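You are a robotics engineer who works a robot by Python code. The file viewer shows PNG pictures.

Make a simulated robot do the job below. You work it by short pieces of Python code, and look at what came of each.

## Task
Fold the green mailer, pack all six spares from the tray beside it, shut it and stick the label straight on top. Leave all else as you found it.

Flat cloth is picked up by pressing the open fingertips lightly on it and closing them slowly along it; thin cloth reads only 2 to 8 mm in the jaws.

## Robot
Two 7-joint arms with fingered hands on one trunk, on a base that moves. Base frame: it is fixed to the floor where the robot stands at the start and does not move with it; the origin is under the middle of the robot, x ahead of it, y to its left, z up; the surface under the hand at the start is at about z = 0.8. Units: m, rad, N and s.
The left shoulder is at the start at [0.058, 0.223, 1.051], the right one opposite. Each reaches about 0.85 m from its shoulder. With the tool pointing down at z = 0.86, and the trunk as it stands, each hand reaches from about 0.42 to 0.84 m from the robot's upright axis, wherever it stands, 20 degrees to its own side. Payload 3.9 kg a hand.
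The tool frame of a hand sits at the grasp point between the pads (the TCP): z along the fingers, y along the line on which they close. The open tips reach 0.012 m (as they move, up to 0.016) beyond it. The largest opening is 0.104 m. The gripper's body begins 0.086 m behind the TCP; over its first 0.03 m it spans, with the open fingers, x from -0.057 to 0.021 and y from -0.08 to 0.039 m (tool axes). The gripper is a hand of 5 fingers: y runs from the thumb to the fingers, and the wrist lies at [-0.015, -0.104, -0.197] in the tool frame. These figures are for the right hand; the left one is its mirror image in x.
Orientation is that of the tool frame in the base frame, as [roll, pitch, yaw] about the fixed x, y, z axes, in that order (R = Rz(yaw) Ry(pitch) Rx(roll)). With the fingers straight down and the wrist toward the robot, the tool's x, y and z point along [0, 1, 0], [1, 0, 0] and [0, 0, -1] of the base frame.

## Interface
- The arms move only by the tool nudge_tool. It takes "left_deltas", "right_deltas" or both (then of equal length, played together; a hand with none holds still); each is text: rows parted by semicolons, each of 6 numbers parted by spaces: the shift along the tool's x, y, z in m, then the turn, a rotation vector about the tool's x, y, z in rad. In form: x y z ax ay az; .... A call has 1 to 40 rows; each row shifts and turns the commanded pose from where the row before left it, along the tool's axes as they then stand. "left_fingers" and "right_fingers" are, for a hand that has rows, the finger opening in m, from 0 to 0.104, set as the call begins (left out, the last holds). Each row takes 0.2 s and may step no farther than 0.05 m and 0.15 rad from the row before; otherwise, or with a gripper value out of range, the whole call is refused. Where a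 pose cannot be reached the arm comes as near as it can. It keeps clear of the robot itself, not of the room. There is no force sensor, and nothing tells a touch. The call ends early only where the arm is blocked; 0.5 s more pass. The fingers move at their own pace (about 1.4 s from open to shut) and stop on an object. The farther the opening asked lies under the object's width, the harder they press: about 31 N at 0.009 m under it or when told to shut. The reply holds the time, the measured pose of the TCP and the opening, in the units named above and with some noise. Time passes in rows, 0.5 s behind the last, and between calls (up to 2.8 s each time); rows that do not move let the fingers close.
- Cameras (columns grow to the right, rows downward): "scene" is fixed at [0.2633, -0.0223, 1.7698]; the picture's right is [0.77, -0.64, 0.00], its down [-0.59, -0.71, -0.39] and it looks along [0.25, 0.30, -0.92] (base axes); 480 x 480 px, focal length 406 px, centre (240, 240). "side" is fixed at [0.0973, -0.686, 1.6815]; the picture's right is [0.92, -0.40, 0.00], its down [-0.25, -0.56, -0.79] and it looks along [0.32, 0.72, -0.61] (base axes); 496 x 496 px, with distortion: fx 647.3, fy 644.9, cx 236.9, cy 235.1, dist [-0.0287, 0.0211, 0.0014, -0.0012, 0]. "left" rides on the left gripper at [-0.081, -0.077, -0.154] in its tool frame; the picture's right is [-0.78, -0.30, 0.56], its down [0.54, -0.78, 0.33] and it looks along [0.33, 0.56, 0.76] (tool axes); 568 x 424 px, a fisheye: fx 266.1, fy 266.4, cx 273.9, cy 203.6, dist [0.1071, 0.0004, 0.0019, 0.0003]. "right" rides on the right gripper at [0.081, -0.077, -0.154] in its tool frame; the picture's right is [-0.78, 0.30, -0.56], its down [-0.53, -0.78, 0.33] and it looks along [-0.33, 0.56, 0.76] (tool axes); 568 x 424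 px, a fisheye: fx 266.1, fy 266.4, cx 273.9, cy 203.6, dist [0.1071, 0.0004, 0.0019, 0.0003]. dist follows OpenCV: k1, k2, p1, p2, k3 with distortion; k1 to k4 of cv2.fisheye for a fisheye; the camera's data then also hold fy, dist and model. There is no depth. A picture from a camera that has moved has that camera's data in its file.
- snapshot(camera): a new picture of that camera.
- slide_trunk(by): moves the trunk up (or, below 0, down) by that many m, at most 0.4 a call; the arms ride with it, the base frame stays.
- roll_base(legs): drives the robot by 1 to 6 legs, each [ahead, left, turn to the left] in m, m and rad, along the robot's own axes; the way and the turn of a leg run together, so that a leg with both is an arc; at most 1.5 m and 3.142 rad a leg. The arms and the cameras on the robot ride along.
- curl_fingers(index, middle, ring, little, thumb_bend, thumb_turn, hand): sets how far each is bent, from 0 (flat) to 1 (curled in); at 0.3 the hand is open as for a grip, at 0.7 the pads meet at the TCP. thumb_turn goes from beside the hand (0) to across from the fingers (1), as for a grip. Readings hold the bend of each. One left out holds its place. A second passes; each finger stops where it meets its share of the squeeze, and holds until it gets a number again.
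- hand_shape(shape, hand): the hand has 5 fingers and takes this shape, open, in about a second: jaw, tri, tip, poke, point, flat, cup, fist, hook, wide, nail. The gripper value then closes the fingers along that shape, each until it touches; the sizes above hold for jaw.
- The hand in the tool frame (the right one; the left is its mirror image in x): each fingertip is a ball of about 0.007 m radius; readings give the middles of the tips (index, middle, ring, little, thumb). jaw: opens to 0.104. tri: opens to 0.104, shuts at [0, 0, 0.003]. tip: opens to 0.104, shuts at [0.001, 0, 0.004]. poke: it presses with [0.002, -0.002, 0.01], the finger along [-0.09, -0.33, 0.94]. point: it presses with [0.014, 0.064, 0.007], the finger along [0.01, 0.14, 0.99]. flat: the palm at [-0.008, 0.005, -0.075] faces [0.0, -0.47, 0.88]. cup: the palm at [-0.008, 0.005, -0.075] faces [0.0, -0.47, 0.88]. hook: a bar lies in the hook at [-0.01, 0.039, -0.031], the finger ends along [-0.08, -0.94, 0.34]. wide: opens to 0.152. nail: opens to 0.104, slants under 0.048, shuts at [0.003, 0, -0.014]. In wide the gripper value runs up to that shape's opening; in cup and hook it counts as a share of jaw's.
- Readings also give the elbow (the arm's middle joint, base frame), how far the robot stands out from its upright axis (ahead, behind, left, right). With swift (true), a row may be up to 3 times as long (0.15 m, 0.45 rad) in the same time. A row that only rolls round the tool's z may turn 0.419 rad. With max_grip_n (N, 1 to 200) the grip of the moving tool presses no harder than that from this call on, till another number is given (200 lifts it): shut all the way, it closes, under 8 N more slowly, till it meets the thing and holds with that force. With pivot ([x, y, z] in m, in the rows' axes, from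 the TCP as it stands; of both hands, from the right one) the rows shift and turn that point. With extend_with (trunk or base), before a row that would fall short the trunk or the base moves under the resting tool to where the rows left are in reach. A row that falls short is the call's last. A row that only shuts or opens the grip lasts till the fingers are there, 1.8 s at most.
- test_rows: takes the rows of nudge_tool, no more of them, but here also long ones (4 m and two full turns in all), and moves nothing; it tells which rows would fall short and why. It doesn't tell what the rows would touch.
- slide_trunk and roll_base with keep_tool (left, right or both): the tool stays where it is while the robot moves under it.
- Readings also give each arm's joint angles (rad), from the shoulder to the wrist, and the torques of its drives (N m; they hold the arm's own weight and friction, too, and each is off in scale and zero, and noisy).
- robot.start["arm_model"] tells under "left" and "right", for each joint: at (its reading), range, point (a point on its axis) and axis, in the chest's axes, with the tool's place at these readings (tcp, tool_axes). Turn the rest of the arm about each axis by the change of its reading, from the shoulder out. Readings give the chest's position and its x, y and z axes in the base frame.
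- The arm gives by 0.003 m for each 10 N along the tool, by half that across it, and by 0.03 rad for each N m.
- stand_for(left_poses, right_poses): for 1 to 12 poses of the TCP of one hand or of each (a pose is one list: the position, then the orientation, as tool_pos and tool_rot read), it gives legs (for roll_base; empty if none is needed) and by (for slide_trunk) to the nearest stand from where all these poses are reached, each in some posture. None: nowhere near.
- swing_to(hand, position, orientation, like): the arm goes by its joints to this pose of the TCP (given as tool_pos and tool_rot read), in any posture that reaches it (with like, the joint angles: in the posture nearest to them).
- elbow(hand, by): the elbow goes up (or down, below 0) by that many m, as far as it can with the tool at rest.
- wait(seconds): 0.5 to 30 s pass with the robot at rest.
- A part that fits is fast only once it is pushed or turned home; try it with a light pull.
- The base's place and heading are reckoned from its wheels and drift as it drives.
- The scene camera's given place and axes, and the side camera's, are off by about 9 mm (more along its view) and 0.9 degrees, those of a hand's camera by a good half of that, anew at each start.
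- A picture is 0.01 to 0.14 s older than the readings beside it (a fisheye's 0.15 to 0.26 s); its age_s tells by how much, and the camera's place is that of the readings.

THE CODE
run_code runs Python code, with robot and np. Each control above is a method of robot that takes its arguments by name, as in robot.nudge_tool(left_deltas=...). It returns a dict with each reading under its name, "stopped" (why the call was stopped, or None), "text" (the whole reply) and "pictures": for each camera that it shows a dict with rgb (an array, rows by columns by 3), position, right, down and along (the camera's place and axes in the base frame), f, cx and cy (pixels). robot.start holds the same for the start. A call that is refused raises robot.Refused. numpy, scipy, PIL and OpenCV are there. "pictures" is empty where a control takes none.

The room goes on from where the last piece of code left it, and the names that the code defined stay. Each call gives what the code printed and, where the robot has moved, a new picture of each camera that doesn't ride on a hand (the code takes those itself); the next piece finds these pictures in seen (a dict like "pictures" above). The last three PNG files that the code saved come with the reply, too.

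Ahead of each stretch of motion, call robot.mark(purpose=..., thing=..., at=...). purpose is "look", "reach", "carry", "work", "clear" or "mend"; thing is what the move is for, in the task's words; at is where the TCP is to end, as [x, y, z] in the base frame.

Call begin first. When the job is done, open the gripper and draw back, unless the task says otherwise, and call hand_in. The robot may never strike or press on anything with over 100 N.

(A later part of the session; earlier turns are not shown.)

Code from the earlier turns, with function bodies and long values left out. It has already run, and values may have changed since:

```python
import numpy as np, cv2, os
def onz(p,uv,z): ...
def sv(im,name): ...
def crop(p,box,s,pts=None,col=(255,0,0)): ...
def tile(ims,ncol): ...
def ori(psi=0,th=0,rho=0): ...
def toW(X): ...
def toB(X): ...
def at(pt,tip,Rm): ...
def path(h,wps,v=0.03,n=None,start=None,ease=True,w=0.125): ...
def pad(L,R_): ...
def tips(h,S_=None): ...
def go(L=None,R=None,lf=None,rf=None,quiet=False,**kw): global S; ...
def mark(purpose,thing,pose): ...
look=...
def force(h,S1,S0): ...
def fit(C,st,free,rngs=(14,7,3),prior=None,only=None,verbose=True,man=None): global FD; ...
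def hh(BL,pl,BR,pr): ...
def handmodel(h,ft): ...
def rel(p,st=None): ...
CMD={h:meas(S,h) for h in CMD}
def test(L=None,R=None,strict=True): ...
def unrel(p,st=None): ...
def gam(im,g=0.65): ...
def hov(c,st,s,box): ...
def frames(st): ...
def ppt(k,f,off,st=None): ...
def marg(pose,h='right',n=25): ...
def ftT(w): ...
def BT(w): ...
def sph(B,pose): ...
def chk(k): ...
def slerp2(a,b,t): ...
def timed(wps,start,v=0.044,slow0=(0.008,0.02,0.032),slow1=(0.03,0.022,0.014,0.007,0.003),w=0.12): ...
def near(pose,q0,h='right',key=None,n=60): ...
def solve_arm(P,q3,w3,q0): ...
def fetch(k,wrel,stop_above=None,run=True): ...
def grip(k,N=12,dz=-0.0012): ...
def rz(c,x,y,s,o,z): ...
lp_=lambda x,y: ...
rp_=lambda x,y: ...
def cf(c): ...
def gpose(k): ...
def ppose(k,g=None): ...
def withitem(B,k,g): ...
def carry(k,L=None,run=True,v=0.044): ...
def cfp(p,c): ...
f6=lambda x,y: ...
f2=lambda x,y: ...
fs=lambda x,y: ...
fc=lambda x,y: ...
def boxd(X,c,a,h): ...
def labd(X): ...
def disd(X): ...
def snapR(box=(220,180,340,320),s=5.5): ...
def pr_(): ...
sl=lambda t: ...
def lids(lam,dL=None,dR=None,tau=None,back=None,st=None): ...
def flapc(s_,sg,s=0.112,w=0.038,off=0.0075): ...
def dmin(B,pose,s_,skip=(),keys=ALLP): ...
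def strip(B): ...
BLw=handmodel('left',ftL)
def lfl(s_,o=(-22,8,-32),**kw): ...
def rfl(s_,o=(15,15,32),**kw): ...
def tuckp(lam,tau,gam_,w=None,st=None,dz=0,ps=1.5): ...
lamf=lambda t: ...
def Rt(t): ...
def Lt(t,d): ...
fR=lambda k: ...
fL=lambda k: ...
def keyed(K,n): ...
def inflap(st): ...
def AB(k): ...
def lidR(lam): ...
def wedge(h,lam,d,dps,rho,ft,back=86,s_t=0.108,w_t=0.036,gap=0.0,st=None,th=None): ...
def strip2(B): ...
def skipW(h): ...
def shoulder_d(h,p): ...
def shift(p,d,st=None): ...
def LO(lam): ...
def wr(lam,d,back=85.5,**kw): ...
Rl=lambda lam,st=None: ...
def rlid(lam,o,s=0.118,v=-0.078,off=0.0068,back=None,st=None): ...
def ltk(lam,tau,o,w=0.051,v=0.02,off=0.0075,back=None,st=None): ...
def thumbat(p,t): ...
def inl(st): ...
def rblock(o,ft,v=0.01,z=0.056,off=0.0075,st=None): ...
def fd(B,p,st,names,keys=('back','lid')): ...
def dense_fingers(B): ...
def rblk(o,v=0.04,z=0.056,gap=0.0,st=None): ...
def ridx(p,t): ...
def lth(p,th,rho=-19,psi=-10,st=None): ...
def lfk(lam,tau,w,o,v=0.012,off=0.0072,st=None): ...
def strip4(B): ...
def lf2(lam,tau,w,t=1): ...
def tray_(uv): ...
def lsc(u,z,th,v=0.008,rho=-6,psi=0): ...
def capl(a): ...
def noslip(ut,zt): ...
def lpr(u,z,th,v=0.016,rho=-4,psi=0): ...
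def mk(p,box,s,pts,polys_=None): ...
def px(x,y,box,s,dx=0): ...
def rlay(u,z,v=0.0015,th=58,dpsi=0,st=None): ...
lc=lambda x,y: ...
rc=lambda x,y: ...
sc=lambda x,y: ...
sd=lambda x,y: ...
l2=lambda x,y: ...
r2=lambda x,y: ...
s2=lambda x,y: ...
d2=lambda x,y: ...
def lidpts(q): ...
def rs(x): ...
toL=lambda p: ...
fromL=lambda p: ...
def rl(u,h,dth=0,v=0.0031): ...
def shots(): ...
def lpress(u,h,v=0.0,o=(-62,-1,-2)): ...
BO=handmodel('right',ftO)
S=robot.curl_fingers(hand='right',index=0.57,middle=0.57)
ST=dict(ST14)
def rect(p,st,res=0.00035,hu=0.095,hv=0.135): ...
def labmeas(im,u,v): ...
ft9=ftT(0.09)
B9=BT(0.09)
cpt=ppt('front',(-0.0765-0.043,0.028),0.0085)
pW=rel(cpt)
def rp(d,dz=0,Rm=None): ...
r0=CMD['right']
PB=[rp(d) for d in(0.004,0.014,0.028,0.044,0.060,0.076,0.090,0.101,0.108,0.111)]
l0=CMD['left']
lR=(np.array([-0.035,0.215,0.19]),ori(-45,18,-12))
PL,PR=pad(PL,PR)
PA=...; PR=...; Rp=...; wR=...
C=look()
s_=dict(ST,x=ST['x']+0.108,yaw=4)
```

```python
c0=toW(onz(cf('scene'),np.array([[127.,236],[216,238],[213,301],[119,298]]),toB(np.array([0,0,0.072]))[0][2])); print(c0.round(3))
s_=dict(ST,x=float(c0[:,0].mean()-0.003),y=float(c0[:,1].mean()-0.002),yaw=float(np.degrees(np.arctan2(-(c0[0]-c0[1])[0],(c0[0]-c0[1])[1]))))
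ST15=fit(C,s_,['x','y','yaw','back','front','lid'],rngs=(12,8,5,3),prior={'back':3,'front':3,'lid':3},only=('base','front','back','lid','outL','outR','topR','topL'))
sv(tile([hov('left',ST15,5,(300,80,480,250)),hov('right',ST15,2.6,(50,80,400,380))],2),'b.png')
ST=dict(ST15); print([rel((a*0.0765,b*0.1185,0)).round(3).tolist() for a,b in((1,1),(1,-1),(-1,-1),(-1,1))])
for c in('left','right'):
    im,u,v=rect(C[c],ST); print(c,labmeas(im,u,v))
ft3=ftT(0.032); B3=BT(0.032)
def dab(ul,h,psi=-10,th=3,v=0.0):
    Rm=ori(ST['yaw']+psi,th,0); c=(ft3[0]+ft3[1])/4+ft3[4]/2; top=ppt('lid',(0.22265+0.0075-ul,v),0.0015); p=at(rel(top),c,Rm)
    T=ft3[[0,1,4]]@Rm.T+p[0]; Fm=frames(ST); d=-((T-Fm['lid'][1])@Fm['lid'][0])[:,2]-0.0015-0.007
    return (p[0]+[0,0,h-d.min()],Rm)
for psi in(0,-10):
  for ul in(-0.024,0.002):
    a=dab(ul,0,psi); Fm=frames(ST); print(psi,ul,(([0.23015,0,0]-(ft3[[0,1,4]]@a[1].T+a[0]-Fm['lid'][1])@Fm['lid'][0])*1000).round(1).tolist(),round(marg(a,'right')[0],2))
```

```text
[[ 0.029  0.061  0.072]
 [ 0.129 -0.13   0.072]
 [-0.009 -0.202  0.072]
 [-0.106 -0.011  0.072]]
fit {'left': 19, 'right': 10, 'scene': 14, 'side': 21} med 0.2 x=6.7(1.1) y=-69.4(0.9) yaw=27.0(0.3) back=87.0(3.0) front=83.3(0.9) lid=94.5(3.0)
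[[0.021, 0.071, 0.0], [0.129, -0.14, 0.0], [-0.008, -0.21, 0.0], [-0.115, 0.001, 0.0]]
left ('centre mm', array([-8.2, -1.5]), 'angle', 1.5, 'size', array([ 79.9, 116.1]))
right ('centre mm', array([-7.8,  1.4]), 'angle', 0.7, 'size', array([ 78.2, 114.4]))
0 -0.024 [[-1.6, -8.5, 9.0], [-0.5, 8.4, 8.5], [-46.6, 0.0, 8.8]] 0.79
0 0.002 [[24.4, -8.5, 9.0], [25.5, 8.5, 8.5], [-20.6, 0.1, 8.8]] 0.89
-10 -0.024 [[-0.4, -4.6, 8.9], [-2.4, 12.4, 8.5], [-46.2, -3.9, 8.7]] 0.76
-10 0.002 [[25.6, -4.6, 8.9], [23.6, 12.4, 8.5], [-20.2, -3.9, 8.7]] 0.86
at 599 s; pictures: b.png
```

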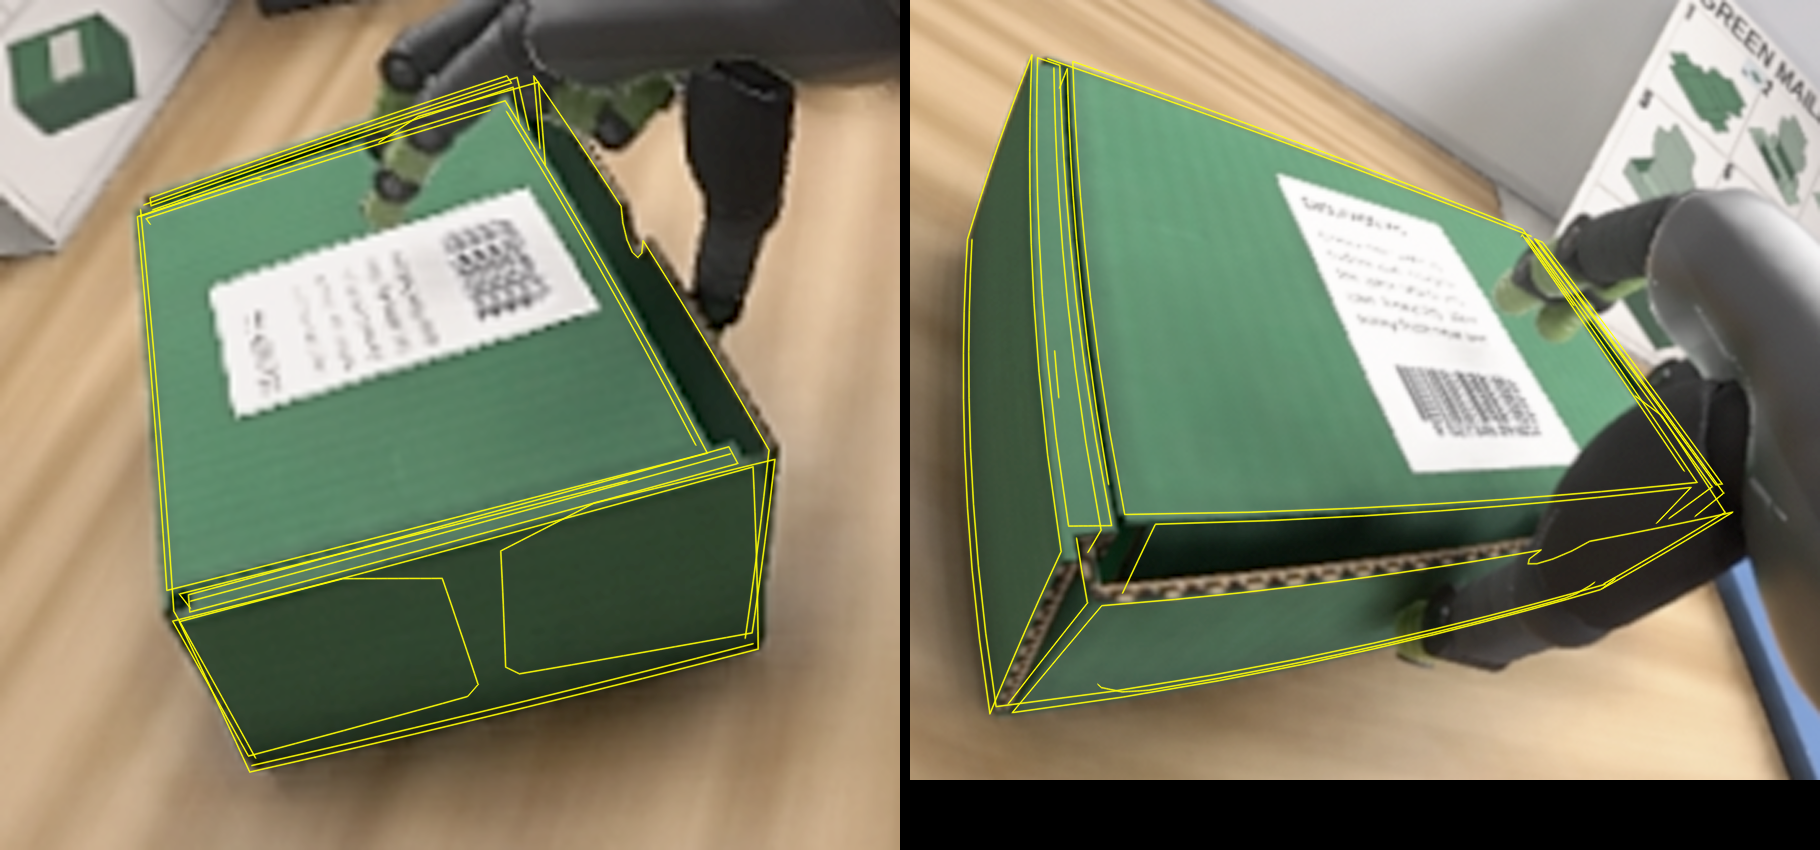

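```python
ft9=np.array(S['right_fingertips']); B9=handmodel('right',ft9)
def dab(ul,h,psi=-12,th=10,v=0.0,rho=0):
    Rm=ori(ST['yaw']+psi,th,rho); c=(ft9[0]+ft9[1])/2; top=ppt('lid',(0.22265+0.0078-ul,v),0.0015); p=at(rel(top),c,Rm)
    T=ft9[[0,1]]@Rm.T+p[0]; Fm=frames(ST); d=-((T-Fm['lid'][1])@Fm['lid'][0])[:,2]-0.0015-0.007
    return (p[0]+[0,0,h-d.min()-0.0015],Rm)
r0=CMD['right']; a1=dab(-0.005,0.006)
wR=[(r0[0]+[-0.010,-0.003,0.004],slerp2(r0[1],a1[1],0.12)),a1]
PR=timed(wR,r0,v=0.02,slow0=(0.005,0.011),slow1=(0.012,0.007))
n0=len(PR)
PR+=[dab(-0.005,h) for h in(0.0,-0.004,-0.007,-0.007,-0.007,-0.001)]+[dab(-0.011,0.007),dab(-0.025,0.011),dab(-0.037,0.007)]+[dab(-0.04,h) for h in(0.0,-0.004,-0.007,-0.007)]
for b in PR[:n0+1]: print(unrel(ft9[4]@b[1].T+b[0]).round(3),unrel(ft9[0]@b[1].T+b[0]).round(3),dmin(B9,b,ST,skip=[('index_tip','lid'),('middle_tip','lid')]))
assert min(dmin(B9,b,ST,skip=[('index_tip','lid'),('middle_tip','lid')])[0] for b in PR[1:n0+1])>0.002
test(None,PR)
mark('work','label',PR[-1])
Sp=S
go(None,PR)
print(force('right',S,Sp),unrel(tips('right'))[[0,1,4]].round(4).tolist())
C=look()
sv(tile([gam(crop(C['left'],(300,80,480,250),5),0.8),gam(crop(C['right'],(50,80,400,380),2.6),0.8)],2),'b.png')
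```

```text
[-0.093  0.031  0.044] [-0.012 -0.012  0.095] (0.0016, 'thumb_tip', 'front')
[-0.1    0.031  0.049] [-0.016 -0.01   0.095] (0.0088, 'thumb_tip', 'front')
[-0.104  0.028  0.053] [-0.013 -0.006  0.093] (0.0117, 'thumb_tip', 'front')
[-0.106  0.025  0.057] [-0.011 -0.002  0.09 ] (0.0138, 'thumb_tip', 'front')
[-0.108  0.023  0.061] [-0.008  0.002  0.086] (0.0148, 'thumb_tip', 'front')
[-0.108  0.021  0.064] [-0.007  0.006  0.084] (0.0147, 'thumb_tip', 'front')
[-0.108  0.021  0.065] [-0.006  0.008  0.082] (0.0144, 'thumb_tip', 'front')
[-0.108  0.021  0.059] [-0.006  0.008  0.076] (0.0107, 'middle', 'lid')
t 603.4 stopped None chest [-0.571  0.017  0.389] [-0.305, 0.086]
left [-0.0366  0.2129  0.193 ] [-45.2  18.1 -11.7] err mm [-1.6 -2.1  3. ] mrad [ 2. -5. -2.] w 0.0835 jaw [0.39, 0.39, 0.39, 0.4, 0.38, 0.99] 
   q [0.841, 0.904, -0.644, 1.698, 1.62, -1.012, -0.311] tau [12.58, 5.97, 7.13, 2.79, 0.46, 0.81, -0.01] elb [-0.38  0.49  0.26]
right [-0.0807 -0.1032  0.0701] [15.  11.1 -0.4] err mm [ 0.3 -0.4  7.2] mrad [ -2. -21.  -1.] w 0.0914 tri [0.35, 0.35, 0.95, 0.96, 0.34, 0.98] 
   q [0.838, 0.787, -1.173, 2.086, 0.339, -1.169, 1.025] tau [8.96, 3.41, 2.15, 1.86, 0.43, -0.08, 0.07] elb [-0.35 -0.42  0.23]
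[ -1.    1.  -10.5] [[-0.0411, 0.0062, 0.0756], [-0.0436, -0.0103, 0.0759], [-0.1426, 0.02, 0.0574]]
at 603 s; pictures: scene, side, b.png
```

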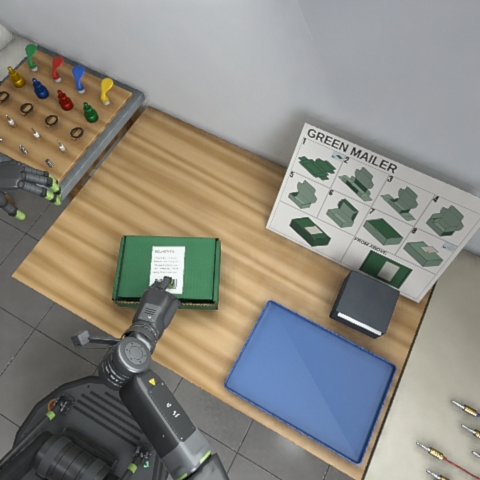

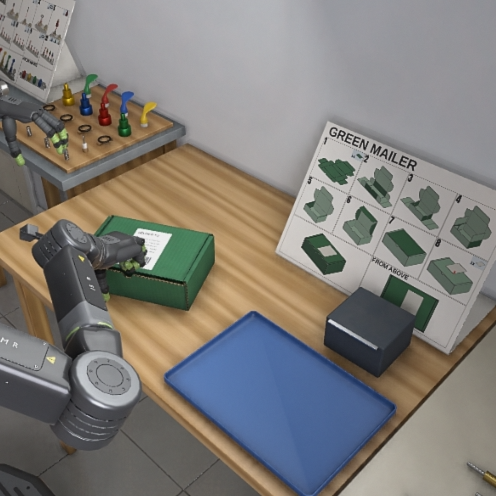

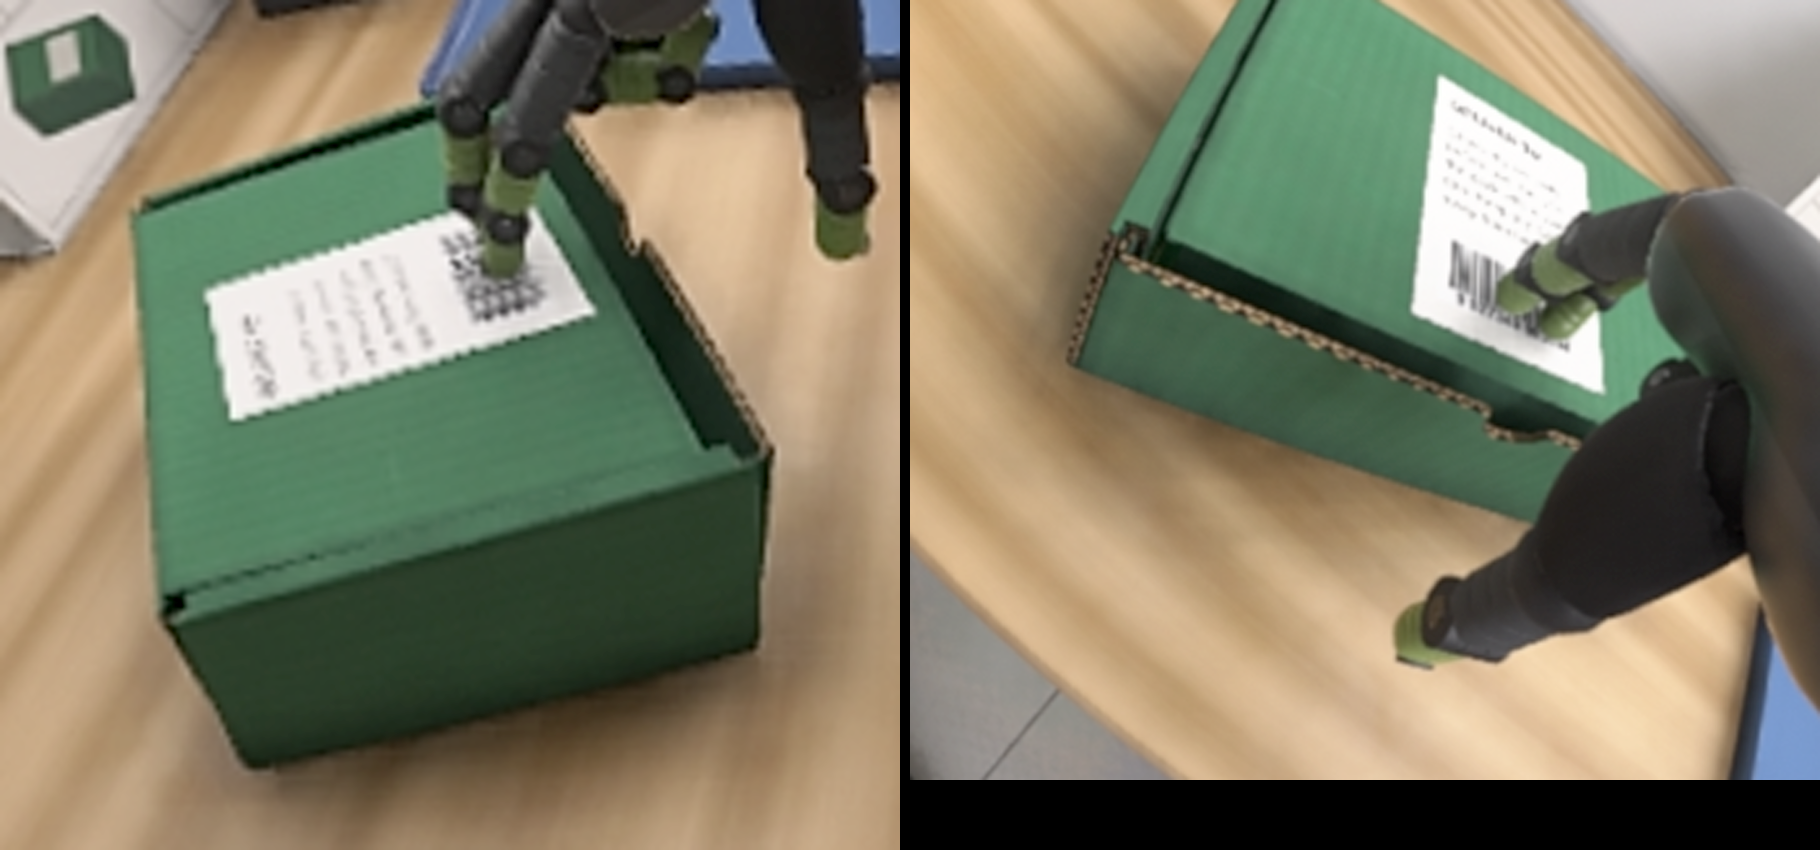

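```python
r0=CMD['right']; rE=(np.array([-0.075,-0.31,0.215]),ori(15,24,3))
wR=[(r0[0]+[0,0,0.035],r0[1]),(r0[0]+[0.002,-0.04,0.085],slerp2(r0[1],rE[1],0.3)),rE]
PR=timed(wR,r0,v=0.04,slow0=(0.006,0.012,0.02,0.03),slow1=(0.028,0.016,0.006))
test(None,PR)
mark('clear','green mailer',PR[-1])
go(None,PR)
C=look()
ST16=fit(C,ST,['x','y','yaw','back','front','lid'],rngs=(6,4,3),prior={'back':3,'front':3,'lid':3},only=('base','front','back','lid','outL','outR','topR','topL'))
for c in('left','right','scene','side'):
    try:
        im,u,v=rect(C[c],ST16); print(c,labmeas(im,u,v))
    except Exception as e: print(c,e)
sv(tile([gam(crop(C['left'],(300,80,480,250),5),0.8),gam(crop(C['right'],(0,0,568,424),1.7),0.8)],2),'b.png')
sv(tile([crop(C['scene'],(100,220,235,325),7),crop(C['side'],(65,200,230,325),5.8)],2),'a.png')
st0=robot.start['pictures']
sv(tile([crop(st0['scene'],(0,0,480,480),2),crop(C['scene'],(0,0,480,480),2)],2),'c.png')
```

```text
t 606.8 stopped None chest [-0.572  0.015  0.39 ] [-0.305, 0.086]
left [-0.0366  0.2144  0.1916] [-45.2  18.1 -11.7] err mm [-1.6 -0.6  1.6] mrad [ 2. -5. -2.] w 0.0835 jaw [0.39, 0.39, 0.39, 0.4, 0.38, 0.99] 
   q [0.838, 0.904, -0.644, 1.698, 1.62, -1.012, -0.312] tau [12.46, 6.25, 7.17, 2.82, 0.46, 0.83, -0.01] elb [-0.37  0.49  0.26]
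right [-0.075  -0.3091  0.216 ] [15.1 23.5  3.3] err mm [0.  0.9 1. ] mrad [2. 9. 4.] w 0.0909 tri [0.36, 0.36, 0.95, 0.96, 0.34, 0.98] 
   q [0.855, 1.527, -0.934, 2.128, 0.962, -0.515, 0.672] tau [9.97, 7.5, 6.58, 0.3, -0.38, 0.81, 0.07] elb [-0.5  -0.53  0.38]
fit {'left': 29, 'right': 36, 'scene': 17, 'side': 13} med 0.14 x=6.2(1.0) y=-67.7(0.9) yaw=27.0(0.2) back=87.0(3.0) front=83.0(0.9) lid=94.5(3.0)
left ('centre mm', array([-10.4,  -1.1]), 'angle', 1.2, 'size', array([ 79.6, 115.7]))
right ('centre mm', array([-7.8,  0.2]), 'angle', 2.0, 'size', array([ 77.7, 117.3]))
scene ('centre mm', array([-7.1, -0.9]), 'angle', 1.5, 'size', array([ 79.8, 117.5]))
side ('centre mm', array([-0.6,  0. ]), 'angle', 19.3, 'size', array([ 48.6, 121.1]))
at 607 s; pictures: scene, side, b.png, a.png, c.png
```

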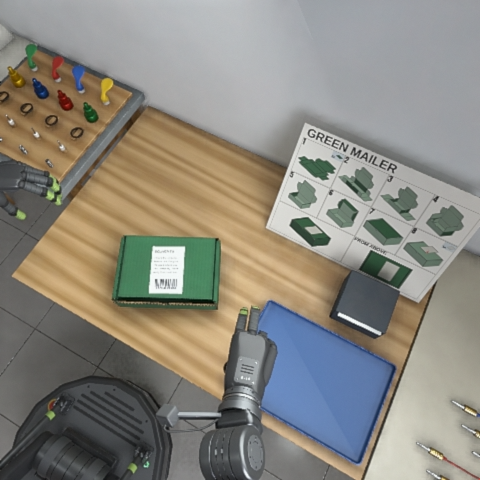

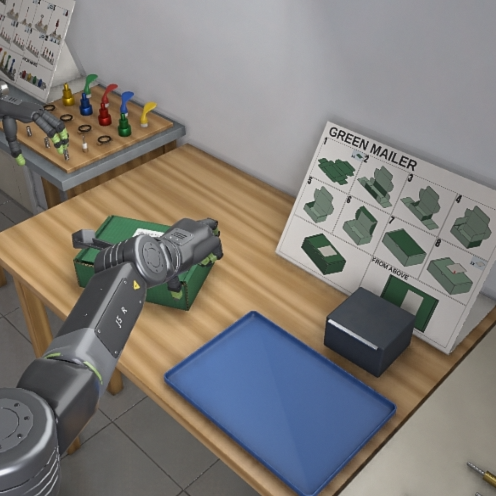

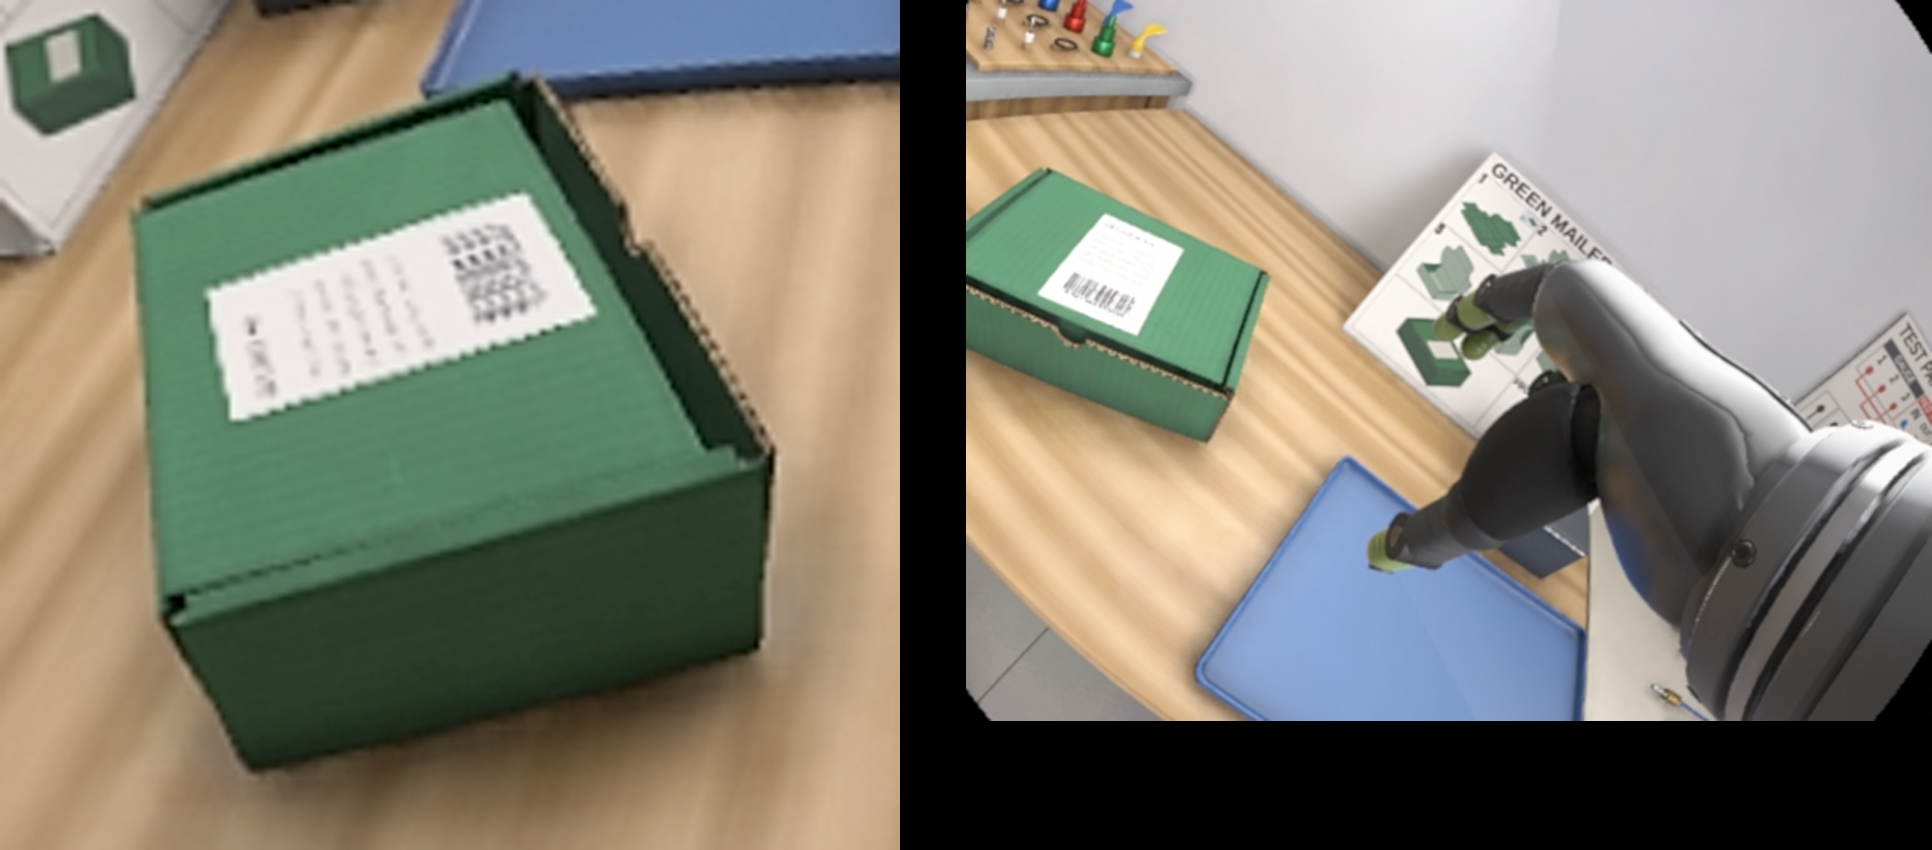

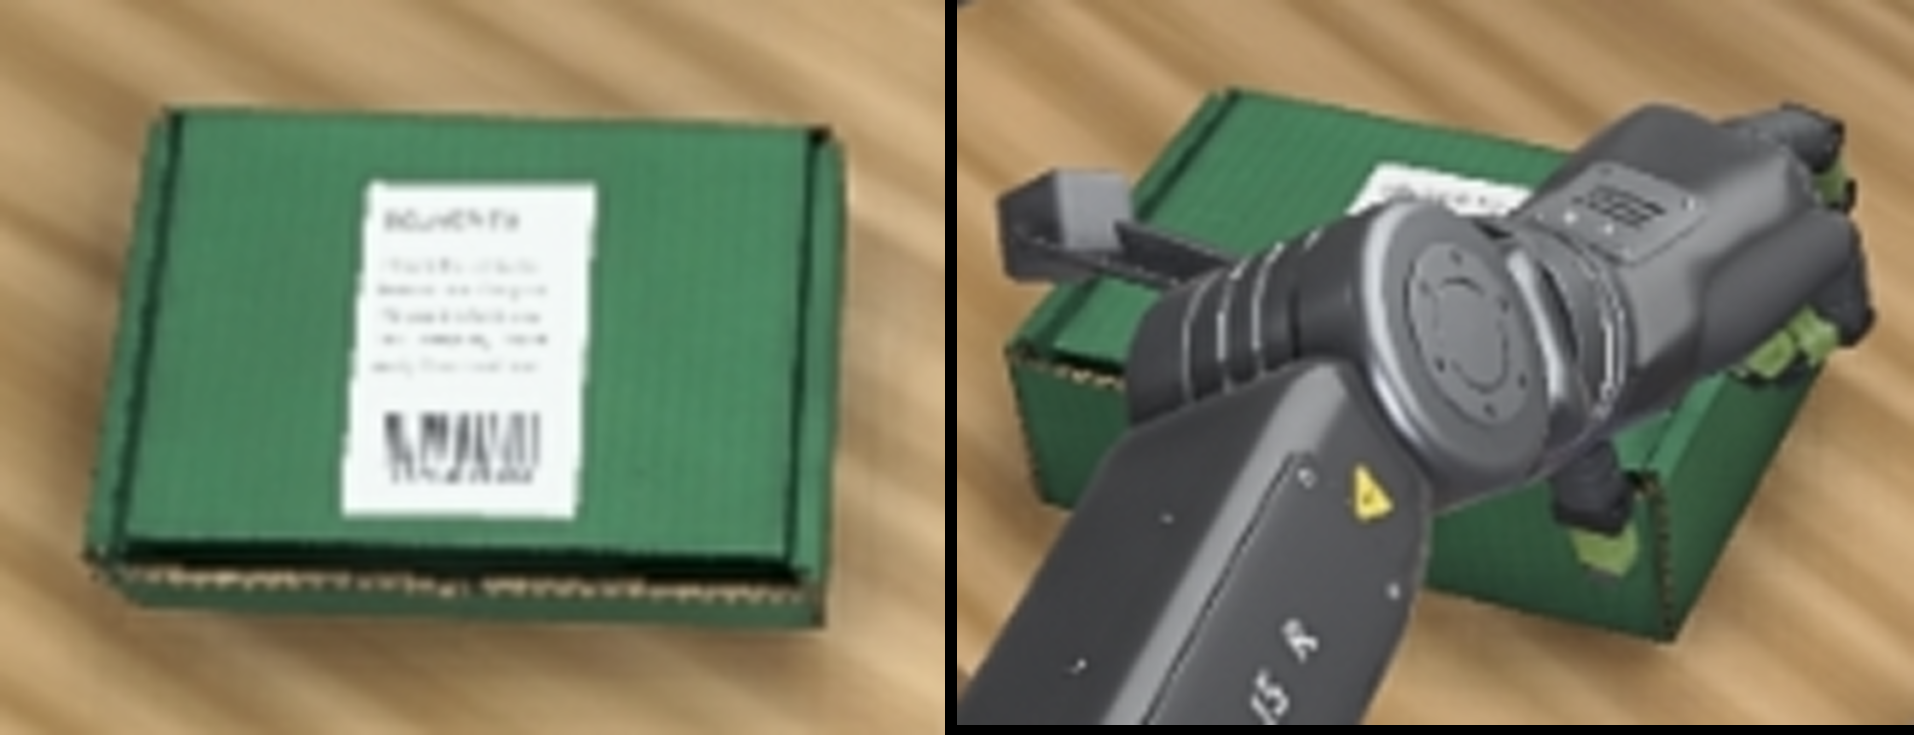

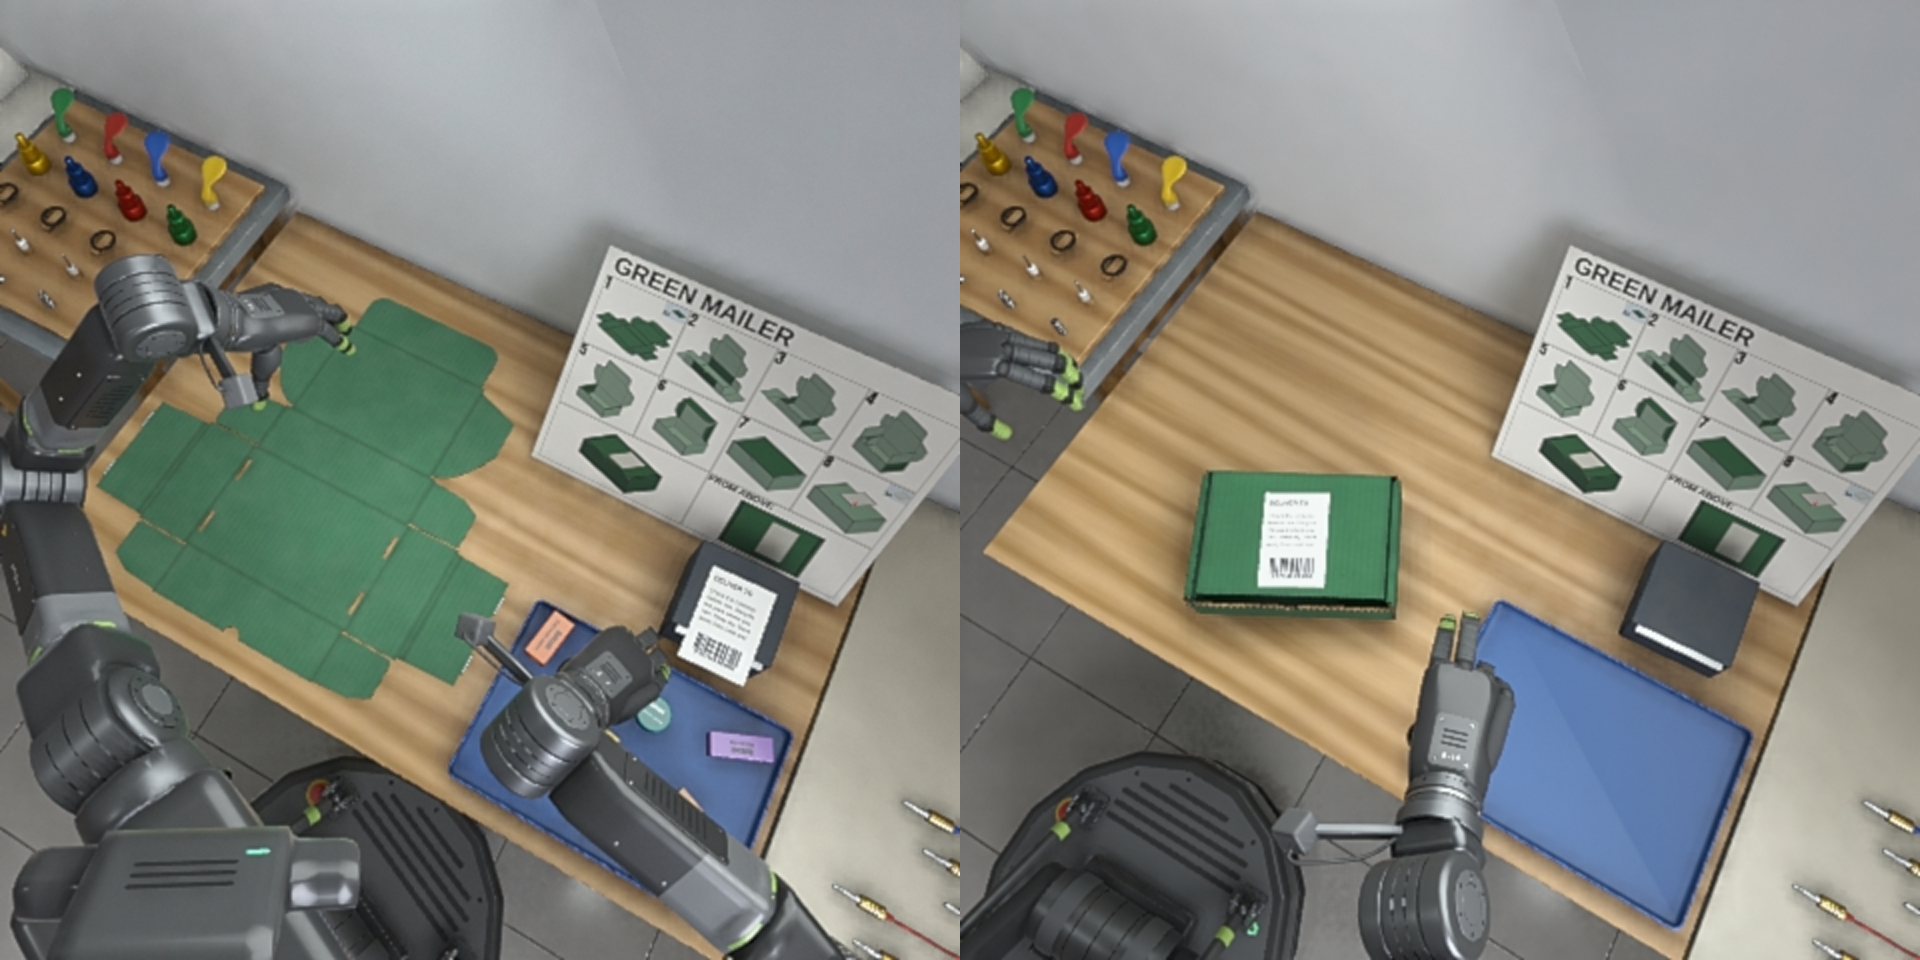

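```python
C0=dict(C)
S=robot.wait(seconds=5)
C=look()
for c in('left','scene'):
    a=np.asarray(C0[c]['rgb'],float); b=np.asarray(C[c]['rgb'],float); bx_=(300,80,480,250) if c=='left' else (100,220,235,325)
    d=np.abs(a-b)[bx_[1]:bx_[3],bx_[0]:bx_[2]].mean(2); print(c,d.mean().round(2),np.percentile(d,99.5).round(1))
sv(tile([hov('left',ST16,5,(300,80,480,250)),hov('right',ST16,4.5,(0,85,200,275))],2),'b.png')
print(S['left_gripper_width'],S['right_gripper_width'])
```

```text
left 2.53 8.8
scene 0.52 1.8
0.0835 0.0909
at 612 s; pictures: scene, side, b.png
```

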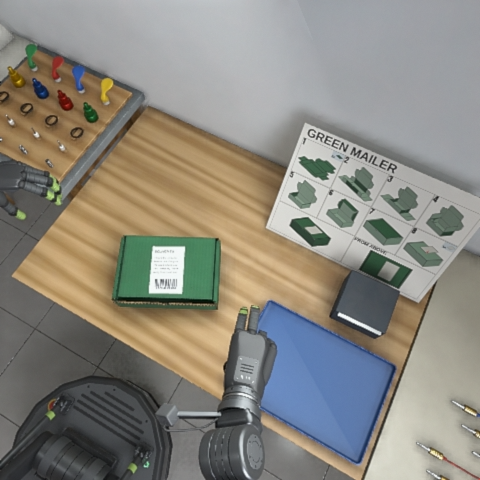

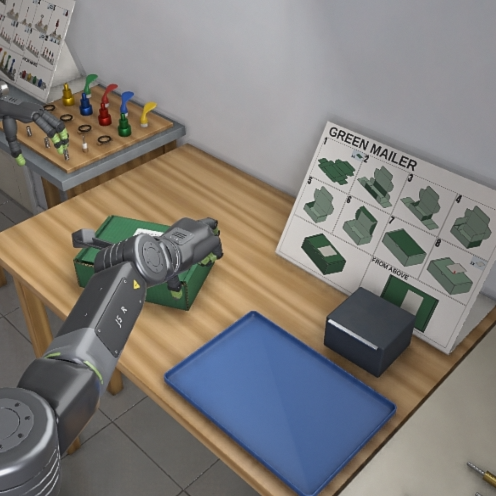

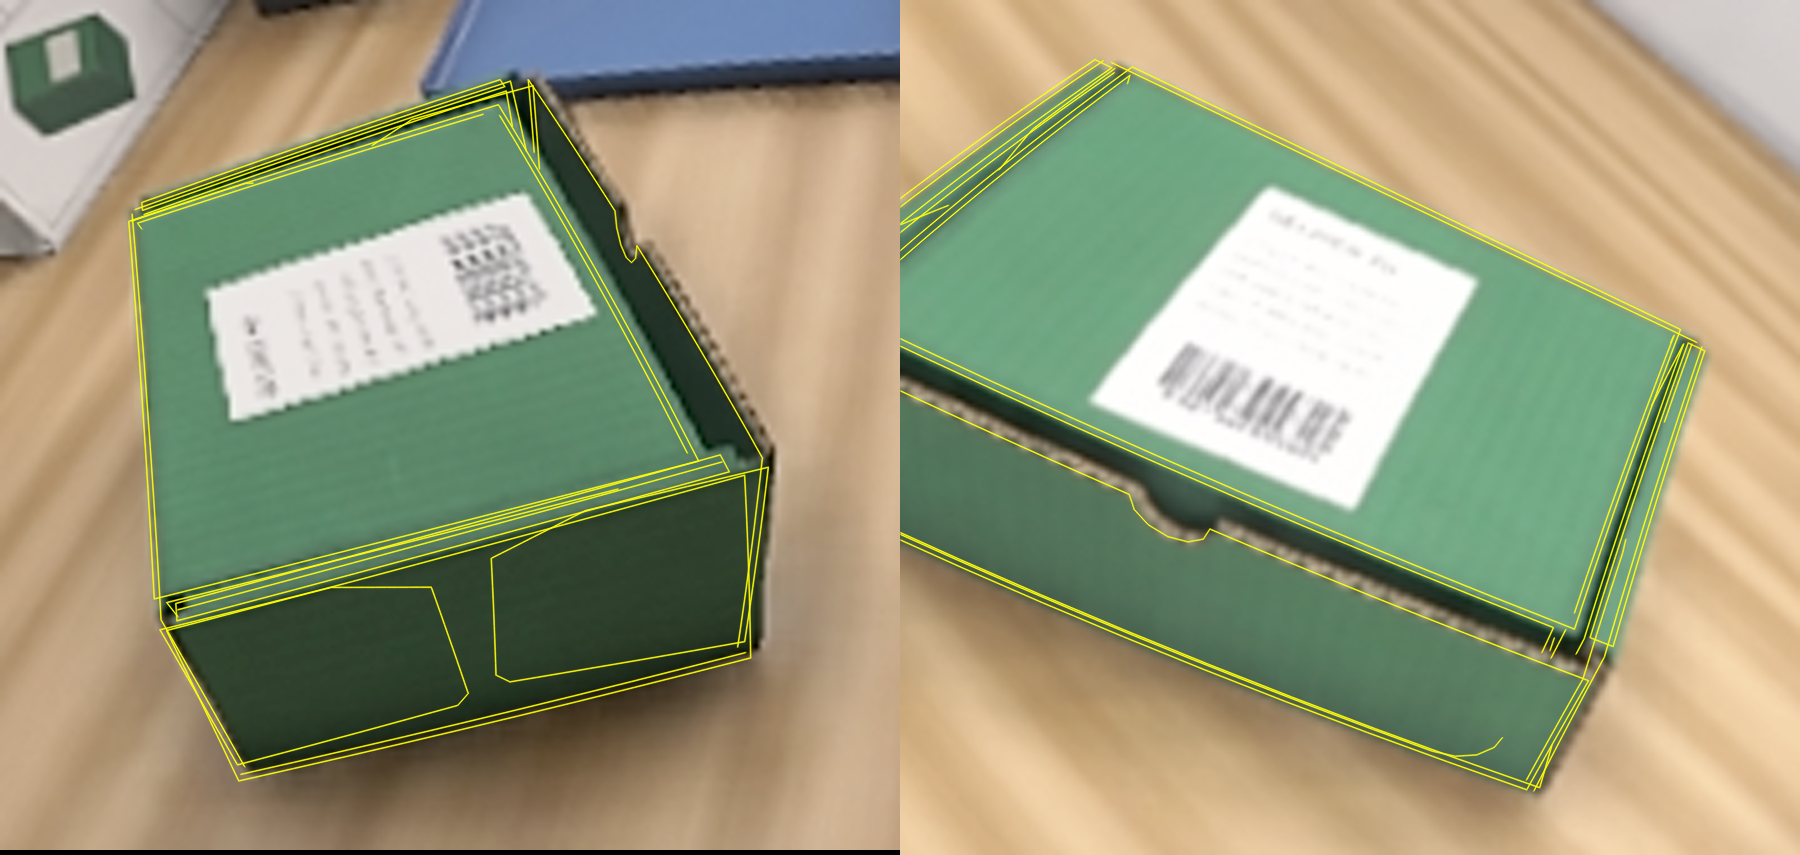

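Request:
hand_in()

```text
Handed in.
```

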